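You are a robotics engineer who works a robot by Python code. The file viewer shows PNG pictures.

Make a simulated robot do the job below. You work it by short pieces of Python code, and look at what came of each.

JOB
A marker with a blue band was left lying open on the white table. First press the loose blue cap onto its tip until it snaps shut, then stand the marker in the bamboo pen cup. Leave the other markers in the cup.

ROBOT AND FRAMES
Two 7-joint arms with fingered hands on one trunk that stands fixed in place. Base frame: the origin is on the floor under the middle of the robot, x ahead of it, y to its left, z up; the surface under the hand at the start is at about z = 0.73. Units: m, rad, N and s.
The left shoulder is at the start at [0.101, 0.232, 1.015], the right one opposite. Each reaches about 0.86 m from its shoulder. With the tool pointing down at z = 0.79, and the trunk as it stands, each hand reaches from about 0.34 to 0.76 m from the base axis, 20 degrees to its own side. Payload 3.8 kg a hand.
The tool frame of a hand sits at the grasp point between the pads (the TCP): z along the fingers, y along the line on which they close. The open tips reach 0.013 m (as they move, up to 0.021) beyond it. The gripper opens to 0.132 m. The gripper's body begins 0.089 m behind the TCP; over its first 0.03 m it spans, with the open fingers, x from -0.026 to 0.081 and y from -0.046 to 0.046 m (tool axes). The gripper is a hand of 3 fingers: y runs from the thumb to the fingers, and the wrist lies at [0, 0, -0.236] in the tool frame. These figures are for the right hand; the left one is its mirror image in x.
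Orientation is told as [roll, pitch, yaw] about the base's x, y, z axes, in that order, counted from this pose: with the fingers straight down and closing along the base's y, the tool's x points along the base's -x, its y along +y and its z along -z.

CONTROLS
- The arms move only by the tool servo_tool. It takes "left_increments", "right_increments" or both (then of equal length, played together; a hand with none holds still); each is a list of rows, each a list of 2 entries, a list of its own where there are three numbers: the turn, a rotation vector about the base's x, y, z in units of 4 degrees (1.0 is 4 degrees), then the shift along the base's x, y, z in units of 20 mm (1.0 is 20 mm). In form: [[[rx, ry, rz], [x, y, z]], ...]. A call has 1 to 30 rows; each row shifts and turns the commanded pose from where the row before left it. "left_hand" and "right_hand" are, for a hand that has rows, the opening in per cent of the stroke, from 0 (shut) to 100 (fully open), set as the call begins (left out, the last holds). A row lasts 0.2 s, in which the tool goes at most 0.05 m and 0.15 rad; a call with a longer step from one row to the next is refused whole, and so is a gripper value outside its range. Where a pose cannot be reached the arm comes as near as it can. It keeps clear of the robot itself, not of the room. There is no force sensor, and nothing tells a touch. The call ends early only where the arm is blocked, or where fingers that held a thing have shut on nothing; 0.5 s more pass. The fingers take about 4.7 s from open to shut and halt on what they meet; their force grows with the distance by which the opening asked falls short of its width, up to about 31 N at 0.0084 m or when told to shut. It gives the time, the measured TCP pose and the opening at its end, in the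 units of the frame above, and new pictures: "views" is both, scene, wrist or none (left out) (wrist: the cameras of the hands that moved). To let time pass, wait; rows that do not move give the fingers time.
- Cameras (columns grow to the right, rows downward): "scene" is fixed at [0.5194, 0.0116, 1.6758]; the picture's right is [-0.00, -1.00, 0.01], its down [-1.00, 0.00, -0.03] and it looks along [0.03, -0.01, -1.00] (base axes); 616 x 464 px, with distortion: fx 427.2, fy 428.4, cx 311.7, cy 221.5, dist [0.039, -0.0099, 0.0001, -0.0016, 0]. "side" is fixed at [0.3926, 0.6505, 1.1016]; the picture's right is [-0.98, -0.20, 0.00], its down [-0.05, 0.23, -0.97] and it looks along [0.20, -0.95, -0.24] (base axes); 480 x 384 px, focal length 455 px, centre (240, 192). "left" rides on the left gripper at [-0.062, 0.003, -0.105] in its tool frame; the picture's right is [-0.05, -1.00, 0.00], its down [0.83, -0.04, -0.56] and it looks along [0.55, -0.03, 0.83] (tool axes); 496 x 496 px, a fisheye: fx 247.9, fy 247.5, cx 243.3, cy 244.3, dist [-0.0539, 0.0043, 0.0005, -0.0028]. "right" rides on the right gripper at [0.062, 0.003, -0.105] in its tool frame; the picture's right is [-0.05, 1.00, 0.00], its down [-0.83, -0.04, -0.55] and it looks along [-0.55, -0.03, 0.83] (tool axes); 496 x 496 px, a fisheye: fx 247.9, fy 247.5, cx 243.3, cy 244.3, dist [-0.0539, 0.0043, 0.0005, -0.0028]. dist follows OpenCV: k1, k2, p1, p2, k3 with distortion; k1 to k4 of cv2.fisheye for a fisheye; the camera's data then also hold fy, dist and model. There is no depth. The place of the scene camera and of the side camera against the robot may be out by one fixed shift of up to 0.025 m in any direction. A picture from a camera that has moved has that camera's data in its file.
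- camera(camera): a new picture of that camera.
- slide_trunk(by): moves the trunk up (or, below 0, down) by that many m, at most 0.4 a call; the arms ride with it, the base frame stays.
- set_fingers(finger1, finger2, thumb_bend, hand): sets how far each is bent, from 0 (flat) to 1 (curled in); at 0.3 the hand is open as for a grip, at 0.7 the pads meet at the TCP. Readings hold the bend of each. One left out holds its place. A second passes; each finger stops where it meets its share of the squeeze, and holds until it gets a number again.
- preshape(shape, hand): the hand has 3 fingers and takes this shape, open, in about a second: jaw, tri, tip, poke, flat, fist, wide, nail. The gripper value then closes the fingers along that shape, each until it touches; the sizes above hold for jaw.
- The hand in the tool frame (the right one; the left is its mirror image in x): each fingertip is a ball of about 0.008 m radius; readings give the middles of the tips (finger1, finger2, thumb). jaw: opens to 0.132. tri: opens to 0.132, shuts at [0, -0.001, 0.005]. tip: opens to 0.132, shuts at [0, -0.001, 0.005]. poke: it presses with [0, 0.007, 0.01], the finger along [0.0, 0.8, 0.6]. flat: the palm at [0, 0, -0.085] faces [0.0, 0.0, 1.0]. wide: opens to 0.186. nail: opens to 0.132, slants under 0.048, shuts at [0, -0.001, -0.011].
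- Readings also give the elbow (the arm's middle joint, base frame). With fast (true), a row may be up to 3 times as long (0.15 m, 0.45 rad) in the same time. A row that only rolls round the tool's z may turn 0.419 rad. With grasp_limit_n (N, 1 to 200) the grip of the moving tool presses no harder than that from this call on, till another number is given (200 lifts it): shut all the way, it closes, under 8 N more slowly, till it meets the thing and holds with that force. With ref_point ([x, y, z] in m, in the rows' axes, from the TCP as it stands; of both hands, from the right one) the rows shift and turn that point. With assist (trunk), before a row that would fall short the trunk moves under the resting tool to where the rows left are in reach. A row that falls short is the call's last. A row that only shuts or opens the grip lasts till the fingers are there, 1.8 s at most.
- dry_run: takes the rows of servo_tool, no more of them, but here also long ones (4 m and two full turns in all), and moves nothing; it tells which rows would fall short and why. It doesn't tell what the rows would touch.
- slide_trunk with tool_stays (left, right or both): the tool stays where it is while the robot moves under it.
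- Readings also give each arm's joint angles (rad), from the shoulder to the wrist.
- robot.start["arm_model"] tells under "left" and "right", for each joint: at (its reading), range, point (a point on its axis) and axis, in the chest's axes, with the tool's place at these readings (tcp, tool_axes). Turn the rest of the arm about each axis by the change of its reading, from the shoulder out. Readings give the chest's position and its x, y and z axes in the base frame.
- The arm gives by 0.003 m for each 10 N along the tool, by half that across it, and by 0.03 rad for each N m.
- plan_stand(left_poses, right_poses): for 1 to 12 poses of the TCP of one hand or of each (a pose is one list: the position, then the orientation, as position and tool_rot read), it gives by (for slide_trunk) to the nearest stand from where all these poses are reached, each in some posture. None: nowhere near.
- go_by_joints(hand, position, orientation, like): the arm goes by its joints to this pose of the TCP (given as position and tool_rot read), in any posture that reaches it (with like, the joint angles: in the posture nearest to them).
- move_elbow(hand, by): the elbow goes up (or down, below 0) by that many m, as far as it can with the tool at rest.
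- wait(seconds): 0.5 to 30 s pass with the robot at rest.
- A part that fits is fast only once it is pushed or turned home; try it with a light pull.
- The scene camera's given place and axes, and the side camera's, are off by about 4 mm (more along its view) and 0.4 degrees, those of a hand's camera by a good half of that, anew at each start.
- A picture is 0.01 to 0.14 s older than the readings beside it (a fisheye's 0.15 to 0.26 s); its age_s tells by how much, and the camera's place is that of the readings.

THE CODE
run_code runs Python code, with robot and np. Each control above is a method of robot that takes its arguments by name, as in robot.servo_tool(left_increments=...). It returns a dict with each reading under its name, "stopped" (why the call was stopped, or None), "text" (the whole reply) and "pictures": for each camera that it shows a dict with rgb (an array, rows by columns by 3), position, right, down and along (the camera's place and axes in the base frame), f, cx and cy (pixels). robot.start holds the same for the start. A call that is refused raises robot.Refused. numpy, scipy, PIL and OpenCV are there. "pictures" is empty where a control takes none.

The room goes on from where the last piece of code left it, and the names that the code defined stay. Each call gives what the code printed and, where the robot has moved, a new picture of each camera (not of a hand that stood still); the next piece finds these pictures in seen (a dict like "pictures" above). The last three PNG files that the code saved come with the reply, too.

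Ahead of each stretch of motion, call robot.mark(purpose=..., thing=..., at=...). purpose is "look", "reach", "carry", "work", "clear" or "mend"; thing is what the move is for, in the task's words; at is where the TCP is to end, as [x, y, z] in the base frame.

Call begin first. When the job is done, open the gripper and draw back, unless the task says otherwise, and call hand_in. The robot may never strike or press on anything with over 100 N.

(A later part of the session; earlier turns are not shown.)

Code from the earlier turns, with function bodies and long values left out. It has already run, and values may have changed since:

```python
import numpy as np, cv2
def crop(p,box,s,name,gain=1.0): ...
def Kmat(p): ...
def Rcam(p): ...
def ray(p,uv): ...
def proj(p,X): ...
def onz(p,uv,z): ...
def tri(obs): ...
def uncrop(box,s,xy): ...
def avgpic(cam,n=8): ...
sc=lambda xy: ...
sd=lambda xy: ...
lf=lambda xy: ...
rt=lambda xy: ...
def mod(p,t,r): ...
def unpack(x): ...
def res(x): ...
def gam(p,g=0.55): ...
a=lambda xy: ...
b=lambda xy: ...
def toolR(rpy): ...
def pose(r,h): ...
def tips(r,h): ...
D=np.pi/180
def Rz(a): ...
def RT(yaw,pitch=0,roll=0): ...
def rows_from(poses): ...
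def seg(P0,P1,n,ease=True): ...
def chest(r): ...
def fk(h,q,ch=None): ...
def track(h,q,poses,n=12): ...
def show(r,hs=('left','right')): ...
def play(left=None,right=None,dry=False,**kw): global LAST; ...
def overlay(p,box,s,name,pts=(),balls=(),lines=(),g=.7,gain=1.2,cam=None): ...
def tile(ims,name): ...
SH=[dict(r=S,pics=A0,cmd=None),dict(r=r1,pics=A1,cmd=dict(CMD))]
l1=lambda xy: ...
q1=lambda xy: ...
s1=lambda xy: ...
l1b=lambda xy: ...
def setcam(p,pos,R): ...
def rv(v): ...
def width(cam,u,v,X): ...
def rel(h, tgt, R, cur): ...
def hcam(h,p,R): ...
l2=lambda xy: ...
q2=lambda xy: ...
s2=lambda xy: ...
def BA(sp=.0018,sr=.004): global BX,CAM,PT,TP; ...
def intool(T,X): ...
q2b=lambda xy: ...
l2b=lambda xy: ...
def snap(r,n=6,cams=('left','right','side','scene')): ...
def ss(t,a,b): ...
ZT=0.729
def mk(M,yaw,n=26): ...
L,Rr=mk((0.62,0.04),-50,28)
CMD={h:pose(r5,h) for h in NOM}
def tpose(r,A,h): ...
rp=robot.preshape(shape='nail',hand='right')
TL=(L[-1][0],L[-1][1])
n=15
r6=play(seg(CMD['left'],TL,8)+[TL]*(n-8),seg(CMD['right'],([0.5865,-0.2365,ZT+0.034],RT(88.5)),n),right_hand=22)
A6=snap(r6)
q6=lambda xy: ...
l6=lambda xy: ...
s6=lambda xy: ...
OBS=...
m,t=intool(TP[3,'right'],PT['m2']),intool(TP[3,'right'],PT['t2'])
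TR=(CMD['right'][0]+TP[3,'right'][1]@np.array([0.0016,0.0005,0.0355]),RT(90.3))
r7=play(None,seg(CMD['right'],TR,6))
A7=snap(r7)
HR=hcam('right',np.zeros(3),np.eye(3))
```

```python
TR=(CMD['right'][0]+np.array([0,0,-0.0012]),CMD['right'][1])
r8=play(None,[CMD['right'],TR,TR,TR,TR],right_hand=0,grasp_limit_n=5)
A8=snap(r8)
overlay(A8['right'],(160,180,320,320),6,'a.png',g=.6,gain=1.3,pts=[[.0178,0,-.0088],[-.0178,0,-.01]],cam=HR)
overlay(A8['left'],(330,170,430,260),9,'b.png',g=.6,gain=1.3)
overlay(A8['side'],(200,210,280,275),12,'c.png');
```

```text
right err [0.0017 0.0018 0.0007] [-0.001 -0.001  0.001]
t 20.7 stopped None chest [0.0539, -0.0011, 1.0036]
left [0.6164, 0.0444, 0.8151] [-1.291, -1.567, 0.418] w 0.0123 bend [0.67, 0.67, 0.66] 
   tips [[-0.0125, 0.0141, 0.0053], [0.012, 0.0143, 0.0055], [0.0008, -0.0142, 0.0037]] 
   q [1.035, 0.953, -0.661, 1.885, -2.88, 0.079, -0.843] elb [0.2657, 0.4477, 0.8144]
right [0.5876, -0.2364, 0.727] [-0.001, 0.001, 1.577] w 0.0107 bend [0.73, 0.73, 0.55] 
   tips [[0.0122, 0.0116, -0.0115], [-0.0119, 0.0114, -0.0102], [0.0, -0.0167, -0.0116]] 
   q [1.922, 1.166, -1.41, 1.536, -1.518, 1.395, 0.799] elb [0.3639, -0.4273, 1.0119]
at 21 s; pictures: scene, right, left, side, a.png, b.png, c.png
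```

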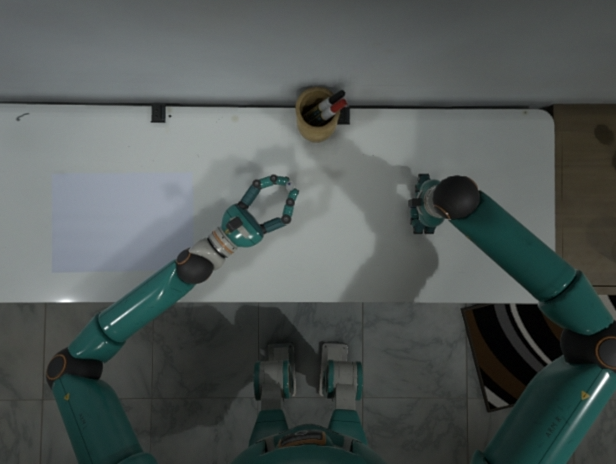

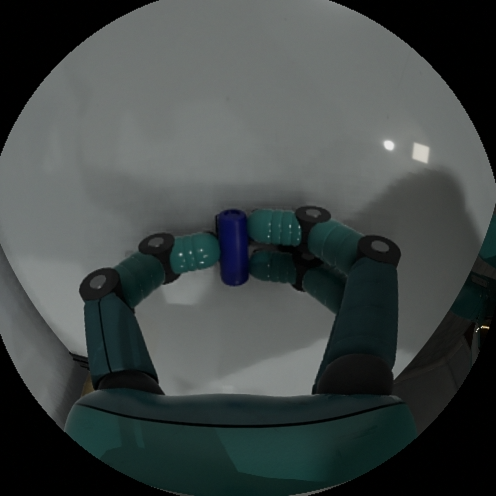

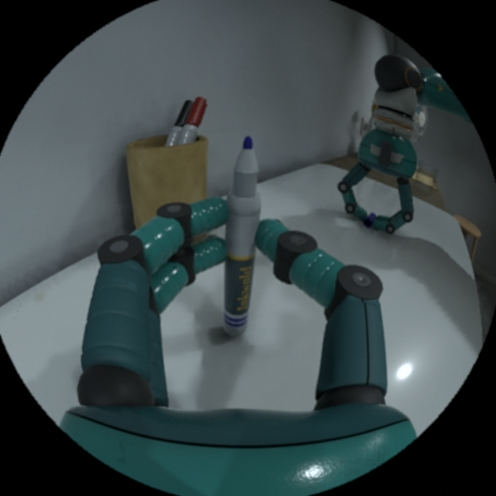

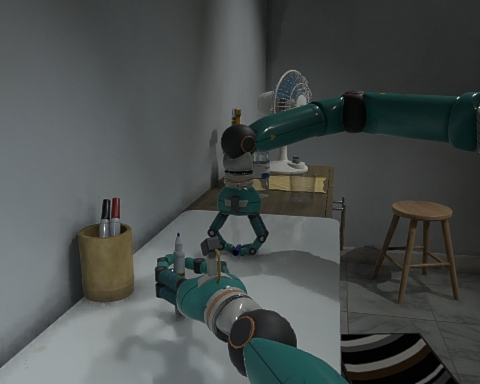

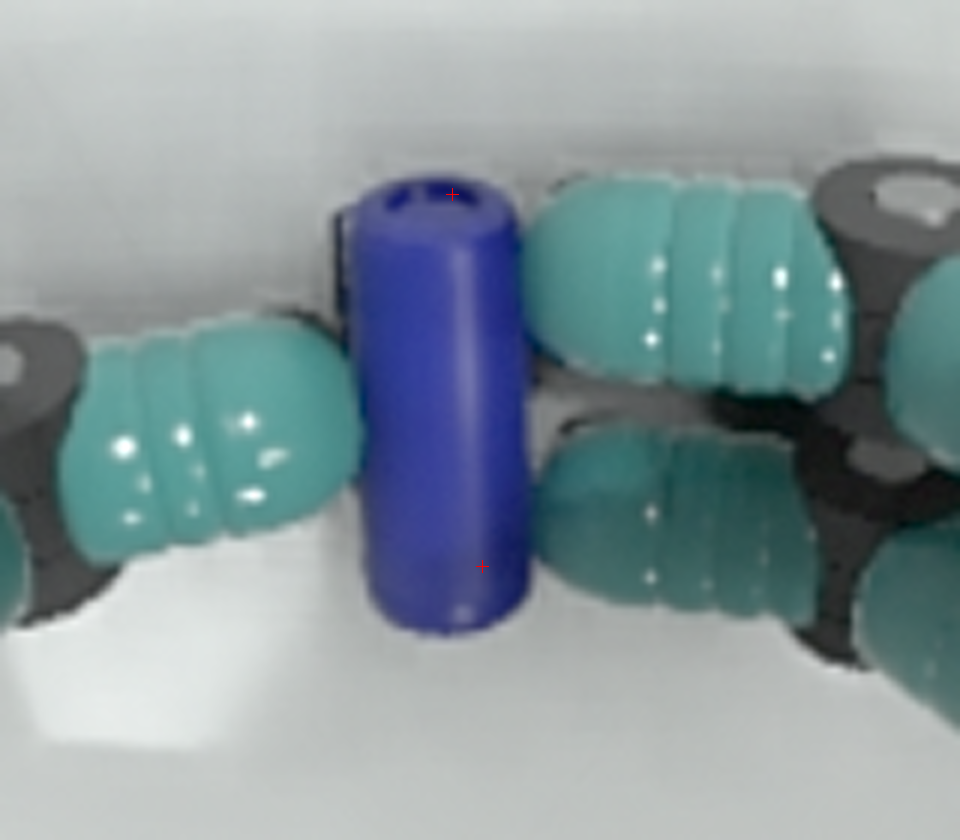

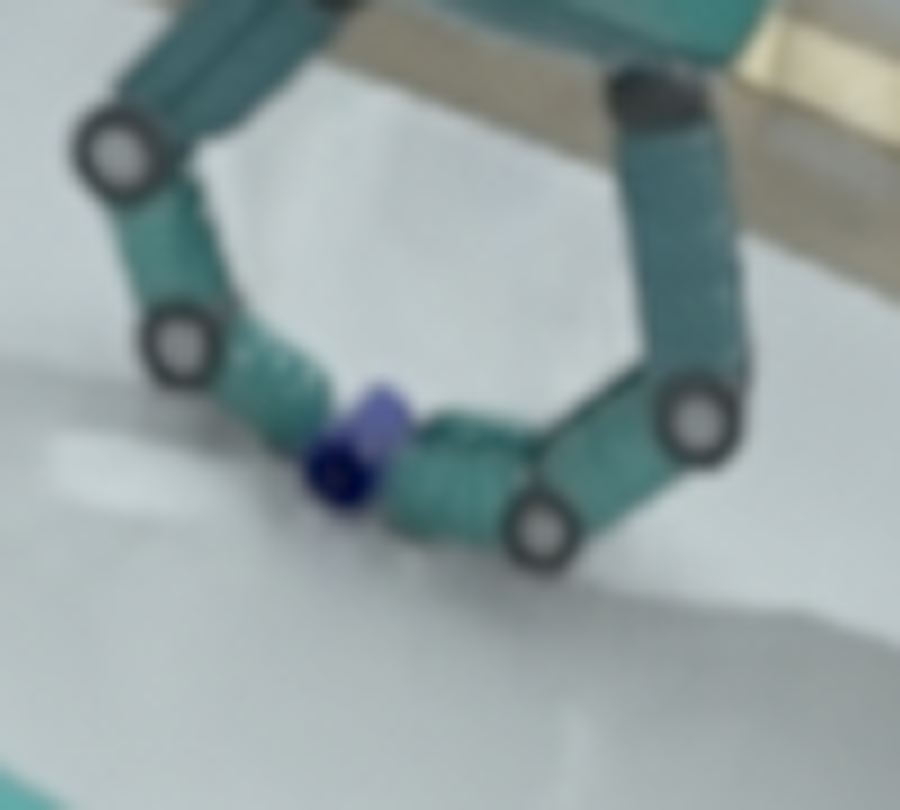

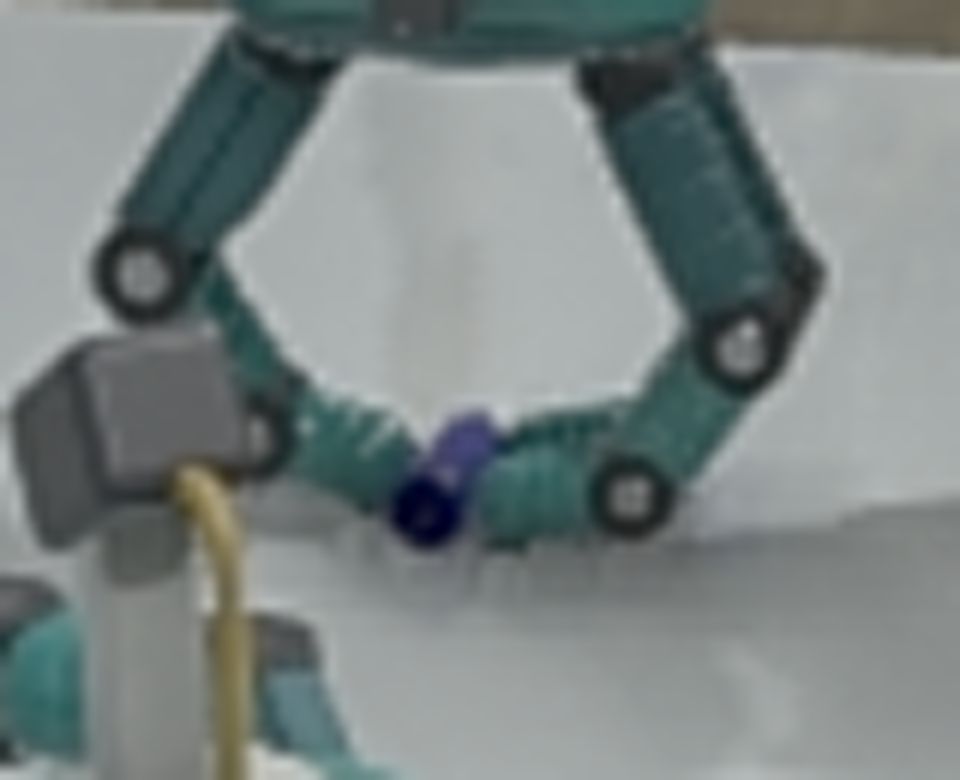

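```python
robot.mark(purpose='carry',thing='loose blue cap',at=[0.628,0.047,0.897])
TR=(CMD['right'][0]+np.array([0,0,0.03]),CMD['right'][1])
r9=play(None,seg(CMD['right'],TR,4,False))
A9=snap(r9)
overlay(A9['right'],(160,180,320,320),6,'a.png',g=.6,gain=1.3,pts=[[.0178,0,-.0088],[-.0178,0,-.01]],cam=HR)
overlay(A9['left'],(330,150,430,240),9,'b.png',g=.6,gain=1.3);
def mk2(head,n=27,prof=((0,.85),(.1,.9))):
    p0,_=CMD['right'];Rf=RT(180+head,90)
    nib=CMD['left'][0]+CMD['left'][1]@np.array([-0.0494,-0.0005,0.005])
    pf=nib+[0,0,0.013]-Rf@np.array([-0.019,-0.002,-0.0105]);out=[]
    for t in np.linspace(0,1,n+1):
        p=p0+(pf-p0)*ss(t,.2,1);p[2]=p0[2]+(pf[2]+0.008-p0[2])*ss(t,0,.75)-0.008*ss(t,.85,1)
        out.append((p,RT(90.3+(180+head-90.3)*ss(t,*prof[0]),90*ss(t,*prof[1]))))
    return out
for head in [40,50,60]:
    Rr=mk2(head,29,((0,.92),(.08,.95)));ext=[(Rr[-1][0]-[0,0,d],Rr[-1][1]) for d in (0.05,)]
    print(head,max(np.linalg.norm(r_[0]) for r_ in rows_from(Rr))*4*D,robot.dry_run(right_increments=rows_from(Rr+ext))['text'].split('\n')[0])
    for o in track('right',r9['right_joint angles'],Rr+ext,1)[4::5]: print('   ',o)
```

```text
right err [ 0.001   0.0009 -0.001 ] [-0.002  0.003 -0.001]
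t 21.9 stopped None chest [0.0542, -0.0012, 1.0036]
left [0.6166, 0.0444, 0.815] [-1.247, -1.567, 0.376] w 0.0123 bend [0.67, 0.67, 0.66] 
   tips [[-0.0125, 0.0141, 0.0053], [0.012, 0.0143, 0.0055], [0.0008, -0.0142, 0.0037]] 
   q [1.035, 0.955, -0.661, 1.885, -2.88, 0.079, -0.843] elb [0.2671, 0.4468, 0.814]
right [0.5869, -0.2373, 0.7553] [0.003, 0.002, 1.575] w 0.0097 bend [0.73, 0.73, 0.55] 
   tips [[0.0121, 0.0114, -0.0103], [-0.0119, 0.0114, -0.0102], [0.0006, -0.0159, -0.0114]] 
   q [1.96, 1.185, -1.388, 1.543, -1.492, 1.449, 0.796] elb [0.3601, -0.4275, 1.0269]
40 0.14148157846058929 right hand would fall short: row 21, 22, 23, 24, 25, 26, 27, 28, 30 (row 21: joint 5 at its end (1 is at the shoulder); short by 0.008 m and 0.052 rad; another posture of the arm reaches the last pose; with assist the robot looks for a place from which the rows are in reach)
    (array([ 2.02,  1.18, -1.4 ,  1.58, -1.53,  1.53,  0.58]), array([ 0.36, -0.42,  1.04]), 0.0)
    (array([ 2.16,  1.11, -1.46,  1.77, -1.76,  1.62,  0.38]), array([ 0.38, -0.4 ,  1.07]), 0.0)
    (array([ 2.24,  1.08, -1.53,  2.08, -2.18,  1.54,  0.23]), array([ 0.38, -0.38,  1.08]), 0.0)
    (array([ 2.18,  1.13, -1.62,  2.24, -2.8 ,  1.21,  0.17]), array([ 0.37, -0.4 ,  1.07]), 0.0)
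    (array([ 1.05,  0.29, -0.23,  2.07, -2.81,  0.92, -1.45]), array([ 0.27, -0.27,  0.72]), 0.0)
    (array([ 0.97,  0.27, -0.32,  1.9 , -2.77,  0.58, -1.54]), array([ 0.24, -0.27,  0.71]), 0.0)
50 0.14871090519163294 every row is in reach
    (array([ 2.02,  1.18, -1.4 ,  1.58, -1.53,  1.53,  0.56]), array([ 0.36, -0.42,  1.04]), 0.0)
    (array([ 2.15,  1.12, -1.45,  1.79, -1.77,  1.6 ,  0.33]), array([ 0.37, -0.4 ,  1.07]), 0.0)
    (array([ 2.22,  1.13, -1.51,  2.12, -2.21,  1.47,  0.14]), array([ 0.37, -0.4 ,  1.08]), 0.0)
    (array([ 2.08,  1.22, -1.52,  2.24, -2.81,  1.01,  0.03]), array([ 0.36, -0.43,  1.05]), 0.0)
    (array([ 1.36,  0.94, -0.76,  2.02, -2.86,  0.51, -0.67]), array([ 0.33, -0.42,  0.86]), 0.0)
    (array([ 1.19,  0.73, -0.69,  1.84, -2.86,  0.29, -0.94]), array([ 0.31, -0.38,  0.79]), 0.0)
60 0.15610437320573559 every row is in reach
    (array([ 2.02,  1.18, -1.39,  1.58, -1.53,  1.53,  0.54]), array([ 0.36, -0.42,  1.04]), 0.0)
    (array([ 2.15,  1.14, -1.45,  1.81, -1.78,  1.58,  0.28]), array([ 0.37, -0.41,  1.06]), 0.0)
    (array([ 2.19,  1.18, -1.49,  2.15, -2.22,  1.39,  0.04]), array([ 0.36, -0.42,  1.08]), 0.0)
    (array([ 2.01,  1.29, -1.46,  2.21, -2.78,  0.79, -0.1 ]), array([ 0.34, -0.45,  1.04]), 0.0)
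    (array([ 1.54,  1.09, -1.01,  1.92, -2.86,  0.2 , -0.5 ]), array([ 0.34, -0.44,  0.93]), 0.0)
    (array([ 1.38,  0.9 , -0.94,  1.74, -2.86,  0.01, -0.72]), array([ 0.34, -0.4 ,  0.86]), 0.0)
at 22 s; pictures: scene, right, side, a.png, b.png
```

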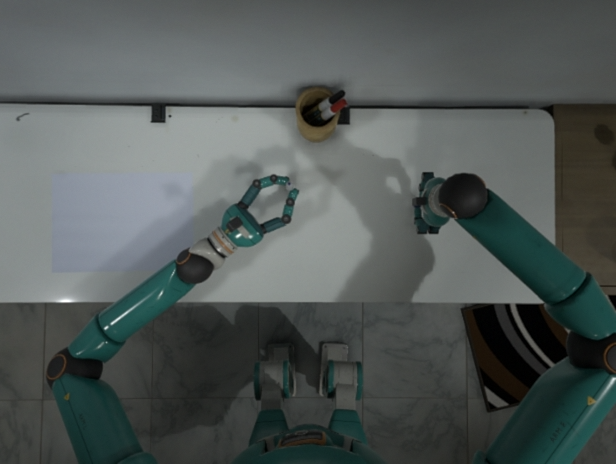

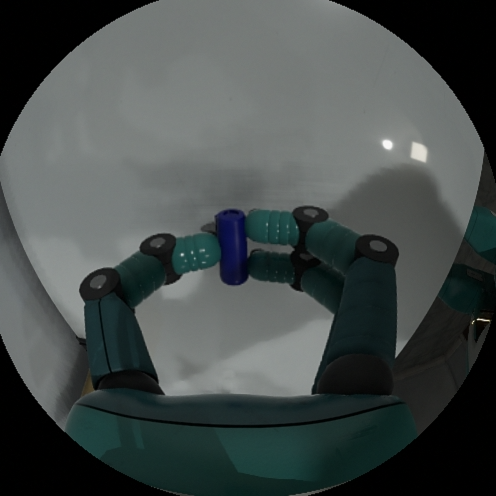

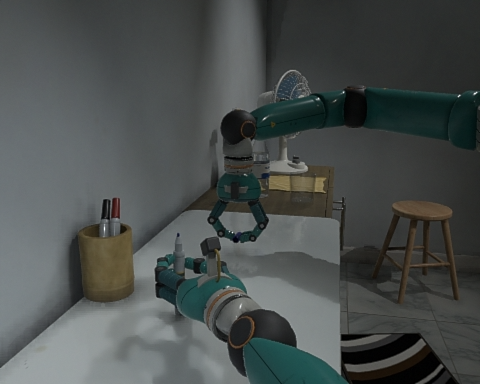

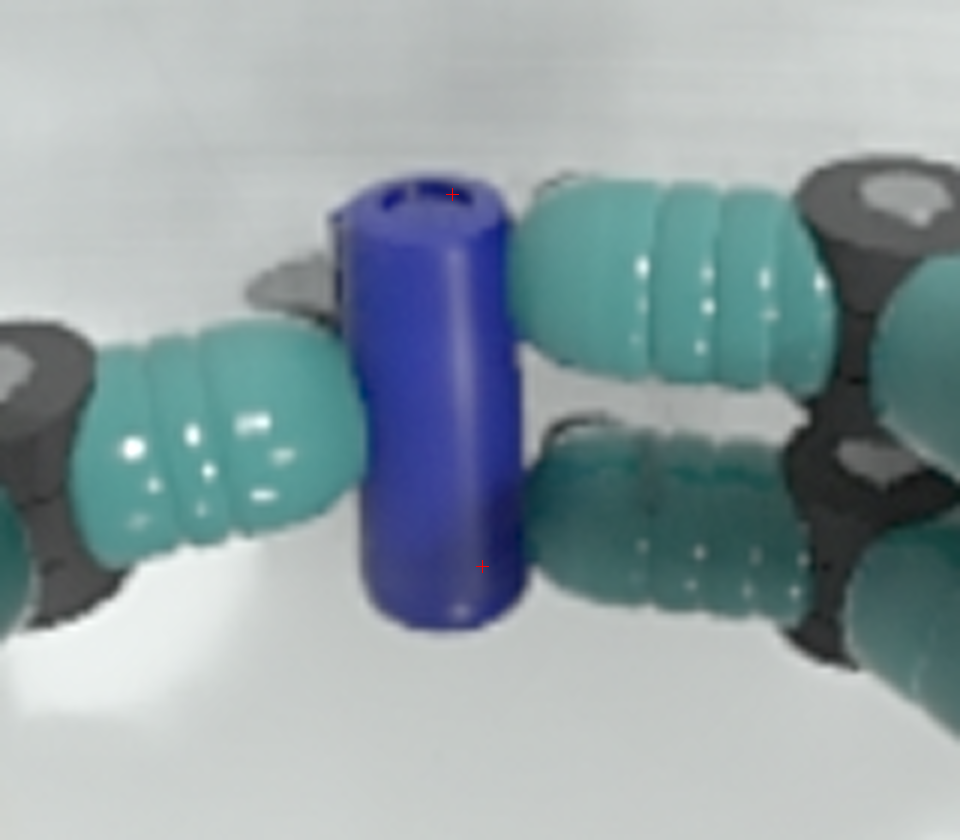

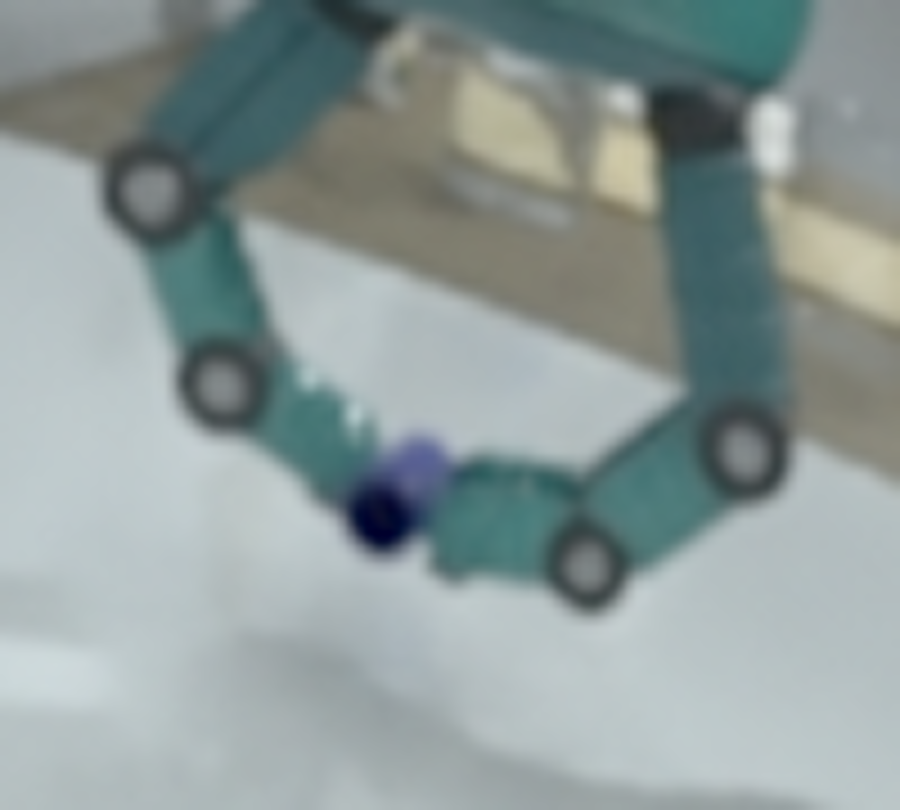

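```python
def resample(path,n,ramp=3):
    d=[0]
    for r_ in rows_from(path): d.append(d[-1]+np.hypot(np.linalg.norm(r_[0])*4*D/0.15,np.linalg.norm(r_[1])*0.02/0.035))
    d=np.array(d);w=np.minimum(1,np.minimum(np.arange(n)+1,n-np.arange(n))/ramp);u=np.r_[0,np.cumsum(w)]/w.sum()*d[-1]
    return [path[min(len(path)-1,int(np.searchsorted(d,x-1e-9)))] for x in u]
Rr=resample(mk2(58,600,((0,.8),(.15,.95))),29)
ext=[(Rr[-1][0]-[0,0,0.05],Rr[-1][1])]
mx=max(np.linalg.norm(r_[0]) for r_ in rows_from(Rr))*4*D
t_=robot.dry_run(right_increments=rows_from(Rr+ext))['text'].split('\n')[0];print(mx,t_)
if mx<0.149 and t_.startswith('every'):
    robot.mark(purpose='carry',thing='loose blue cap',at=Rr[-1][0].tolist())
    r10=play(None,Rr)
    A10=snap(r10,10)
    overlay(A10['left'],(170,10,330,230),5,'a.png',g=.6,gain=1.3)
    overlay(A10['right'],(160,190,320,380),6,'b.png',g=.6,gain=1.3)
    overlay(A10['side'],(135,180,225,290),10,'c.png');
```

```text
0.13094012686242024 every row is in reach
right err [0.0011 0.0016 0.0001] [ 0.0036 -0.0013  0.0031]
t 28.2 stopped None chest [0.0556, -0.0004, 1.003]
left [0.6166, 0.0443, 0.8152] [-1.266, -1.567, 0.392] w 0.0129 bend [0.67, 0.67, 0.66] 
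   tips [[-0.0125, 0.0141, 0.0053], [0.012, 0.0143, 0.0055], [0.0008, -0.0142, 0.0037]] 
   q [1.038, 0.956, -0.66, 1.89, -2.876, 0.082, -0.843] elb [0.2653, 0.4481, 0.8131]
right [0.6286, 0.0484, 0.8975] [-2.938, 1.567, 1.219] w 0.0096 bend [0.73, 0.73, 0.55] 
   tips [[0.0121, 0.0114, -0.0103], [-0.0119, 0.0114, -0.0102], [0.0006, -0.0159, -0.0114]] 
   q [1.412, 0.911, -0.846, 1.824, -2.527, 0.154, -1.007] elb [0.3466, -0.405, 0.8696]
at 28 s; pictures: scene, right, side, a.png, b.png, c.png
```

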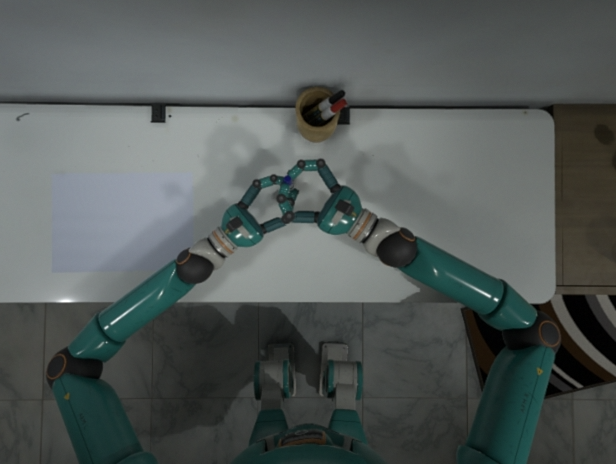

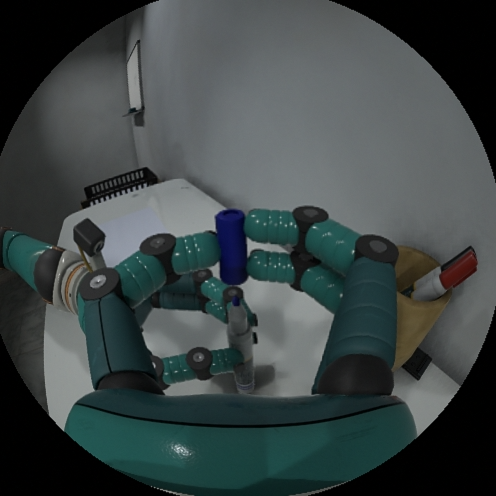

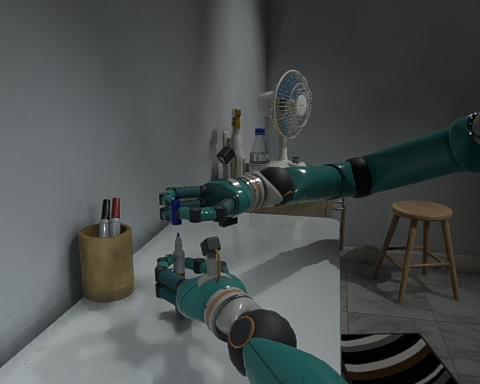

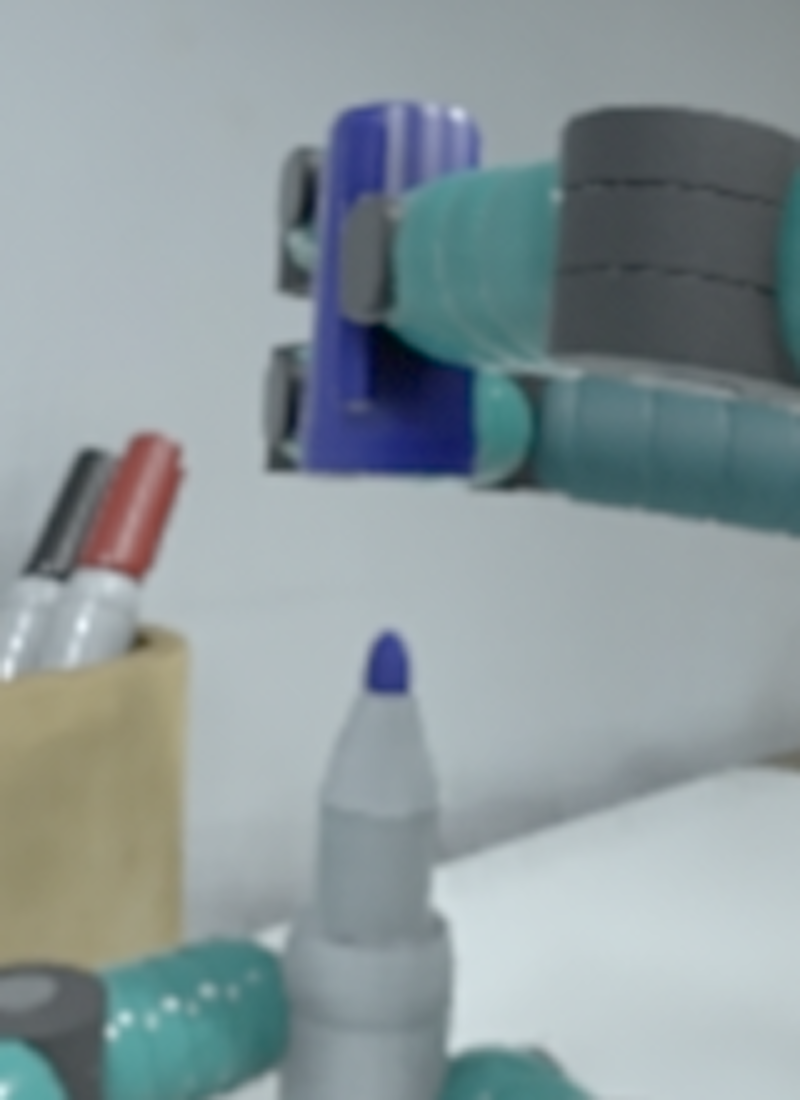

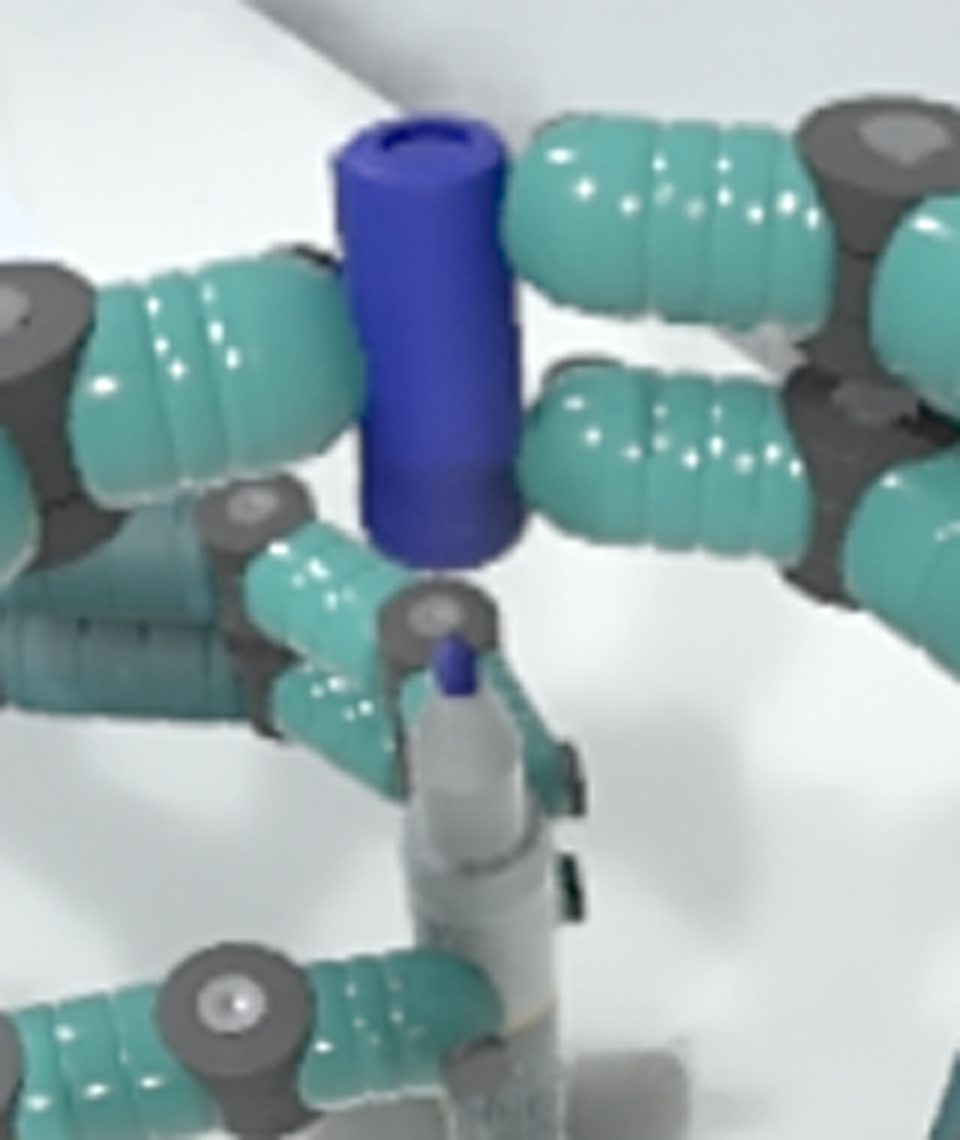

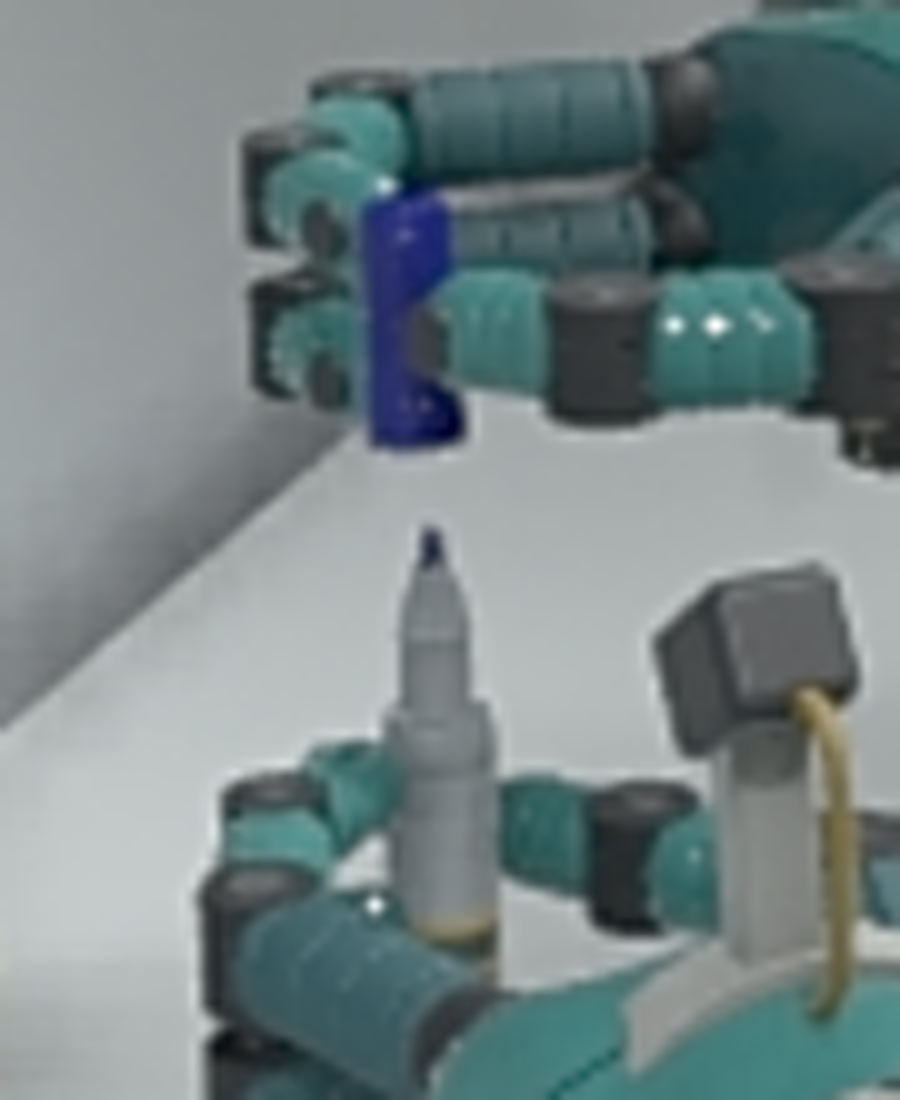

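```python
l10=lambda xy:uncrop((170,10),5,xy); q10=lambda xy:uncrop((160,190),6,xy); s10=lambda xy:uncrop((135,180),10,xy)
cl=hcam('left',*tpose(r10,A10,'left'));cr=hcam('right',*tpose(r10,A10,'right'));SD=CAM[3,'side'];SC=CAM[3,'scene']
def plane(c,uvs):
    d=np.array([ray(c,u)[1] for u in uvs]);n=np.linalg.svd(d)[2][-1];return n,n@c['position']
def axis(pl):
    A=np.array([p[0] for p in pl]);b=np.array([p[1] for p in pl])
    f=lambda z:np.r_[np.linalg.lstsq(A[:,:2],b-A[:,2]*z,rcond=None)[0],z];return f
mL=[l10((389,635)),l10((380,803)),l10((372,928)),uncrop((160,60),4,(303,1025))]
mR=[q10((454,640)),q10((468,752)),q10((477,830)),(244.2,379)]
cL=[l10((407,115)),l10((390,472))];cR=[q10((420,148)),q10((445,517))]
fm=axis([plane(cl,mL),plane(cr,mR)]);fc=axis([plane(cl,cL),plane(cr,cR)])
for z in (.912,.877,.837,.735): print(z,fm(z),fc(z),(fc(z)-fm(z))*1000)
print('tilt marker',(fm(1.8)-fm(.8))/D,'cap',(fc(1.8)-fc(.8))/D)
print('nib',tri([(cl,l10((389,630))),(cr,q10((454,636))),(SD,s10((431,526)))]))
print('mouth',tri([(cl,cL[1]),(cr,cR[1]),(SD,s10((417,435)))]))
print('top',tri([(cl,cL[0]),(cr,cR[0]),(SD,s10((404,200)))]))
print('sh',tri([(cl,mL[2]),(cr,mR[2]),(SD,s10((438,715)))]))
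zz=np.linspace(.729,.92,30);ln=[np.array([fm(z) for z in zz])]
overlay(A10['right'],(200,280,290,400),9,'a.png',g=.6,gain=1.3,lines=ln,cam=cr,pts=[fm(.729),fm(.733)])
overlay(A10['left'],(190,240,290,350),9,'b.png',g=.6,gain=1.3,lines=ln,cam=cl,pts=[fm(.729),fm(.733)])
overlay(A10['side'],(160,285,210,335),16,'c.png',g=.6,gain=1.3,lines=ln,cam=SD,pts=[fm(.729),fm(.733)]);
```

```text
0.912 [0.6206 0.0382 0.912 ] [0.6219 0.0395 0.912 ] [1.3545 1.2769 0.    ]
0.877 [0.6205 0.0388 0.877 ] [0.621  0.0397 0.877 ] [0.5415 0.9917 0.    ]
0.837 [0.6204 0.0393 0.837 ] [0.6201 0.04   0.837 ] [-0.3876  0.6657  0.    ]
0.735 [0.6203 0.0408 0.735 ] [0.6175 0.0406 0.735 ] [-2.7568 -0.1655  0.    ]
tilt marker [ 0.0838 -0.8304 57.2958] cap [ 1.4146 -0.3635 57.2958]
nib (array([0.6205, 0.0398, 0.8653]), [array([-0.7, -0.4]), array([-0.4,  0.8]), array([-0.1, -0.1])])
mouth (array([0.6214, 0.0402, 0.8797]), [array([-1.2,  0.4]), array([0. , 0.3]), array([ 0.3, -0.3])])
top (array([0.6221, 0.0401, 0.9155]), [array([-1.1,  0.9]), array([-0.4, -0.1]), array([ 0.2, -0.3])])
sh (array([0.6205, 0.0394, 0.8355]), [array([-0.5,  0.2]), array([-0.2,  0.4]), array([-0. , -0.2])])
at 28 s; pictures: a.png, b.png, c.png
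```

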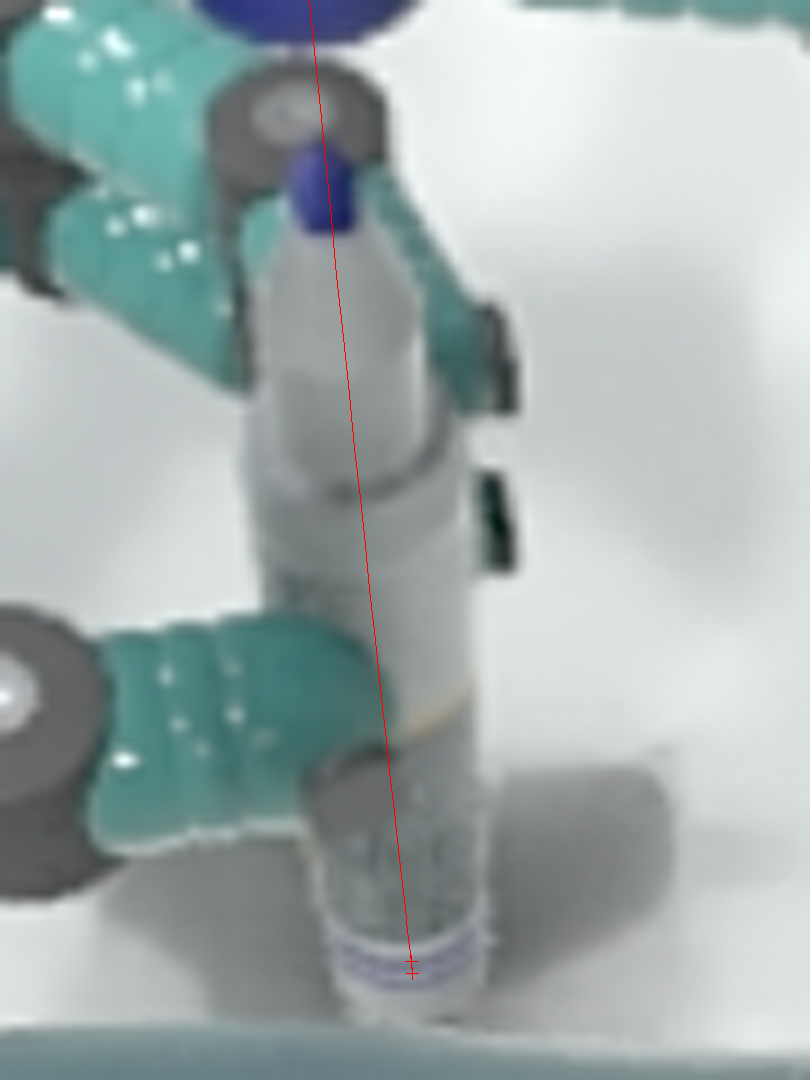

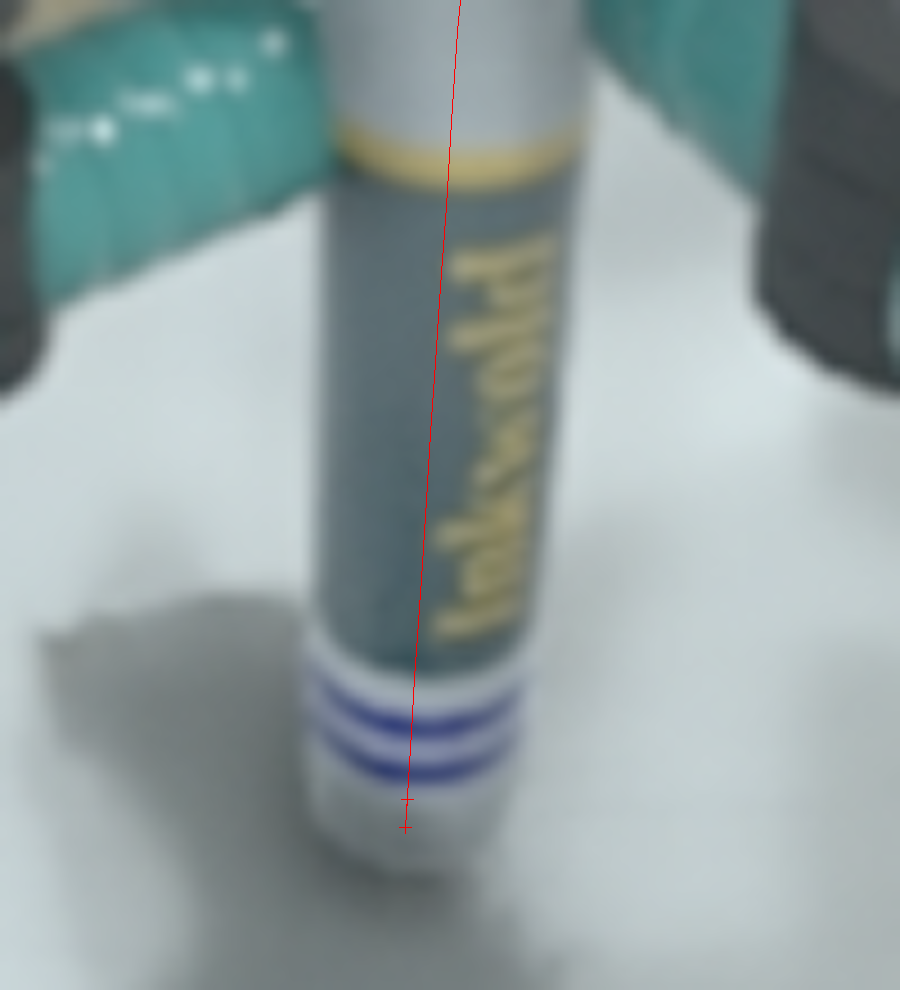

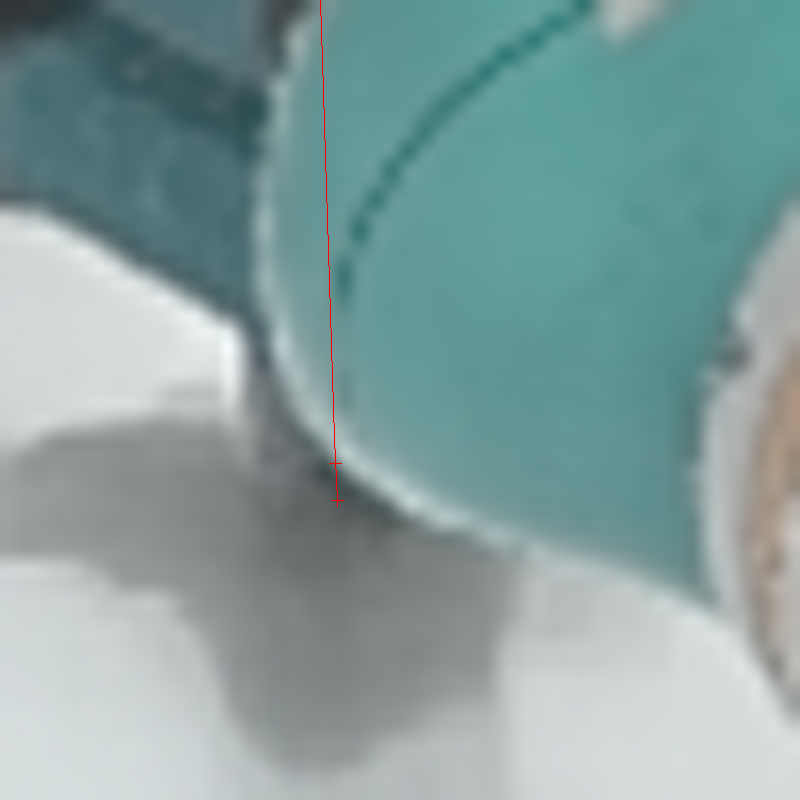

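```python
def about(Pz,pivot,dR,dt):
    p,R=Pz; return (pivot+dR@(p-pivot)+np.array(dt),dR@R)
TL=(CMD['left'][0]-[0,0,0.004],CMD['left'][1])
TR=about(CMD['right'],np.array([0.621,0.040,0.8797]),rv(np.array([0.47,-1.33,0])*D),[-0.0007,-0.0005,-0.030])
robot.mark(purpose='work',thing='blue cap onto the tip of the marker',at=(TR[0]-[0,0,.018]).tolist())
r11=play(seg(CMD['left'],TL,3)+[TL]*4,seg(CMD['right'],TR,7))
def look(r):
    A=snap(r,8)
    overlay(A['left'],(180,70,320,260),6,'a.png',g=.6,gain=1.3)
    overlay(A['right'],(160,190,320,380),6,'b.png',g=.6,gain=1.3)
    overlay(A['side'],(135,200,225,330),8,'c.png'); return A
A11=look(r11)
```

```text
left err [-0.0023  0.0003  0.0007] [-0.0006  0.0017  0.0007]
right err [ 0.0007  0.0014 -0.0017] [0.0028 0.0055 0.0024]
t 29.9 stopped None chest [0.0556, -0.0003, 1.0029]
left [0.6151, 0.0434, 0.8127] [-1.241, -1.569, 0.369] w 0.0129 bend [0.67, 0.67, 0.66] 
   tips [[-0.0125, 0.0141, 0.0053], [0.012, 0.0143, 0.0055], [0.0008, -0.0142, 0.0037]] 
   q [1.03, 0.949, -0.658, 1.887, -2.878, 0.079, -0.85] elb [0.265, 0.4453, 0.8129]
right [0.6271, 0.0475, 0.8659] [2.685, 1.55, 0.558] w 0.0096 bend [0.73, 0.73, 0.55] 
   tips [[0.0121, 0.0114, -0.0103], [-0.0119, 0.0114, -0.0102], [0.0006, -0.0159, -0.0114]] 
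   q [1.325, 0.857, -0.815, 1.787, -2.429, 0.106, -1.208] elb [0.3335, -0.402, 0.8398]
at 30 s; pictures: scene, right, left, side, a.png, b.png, c.png
```

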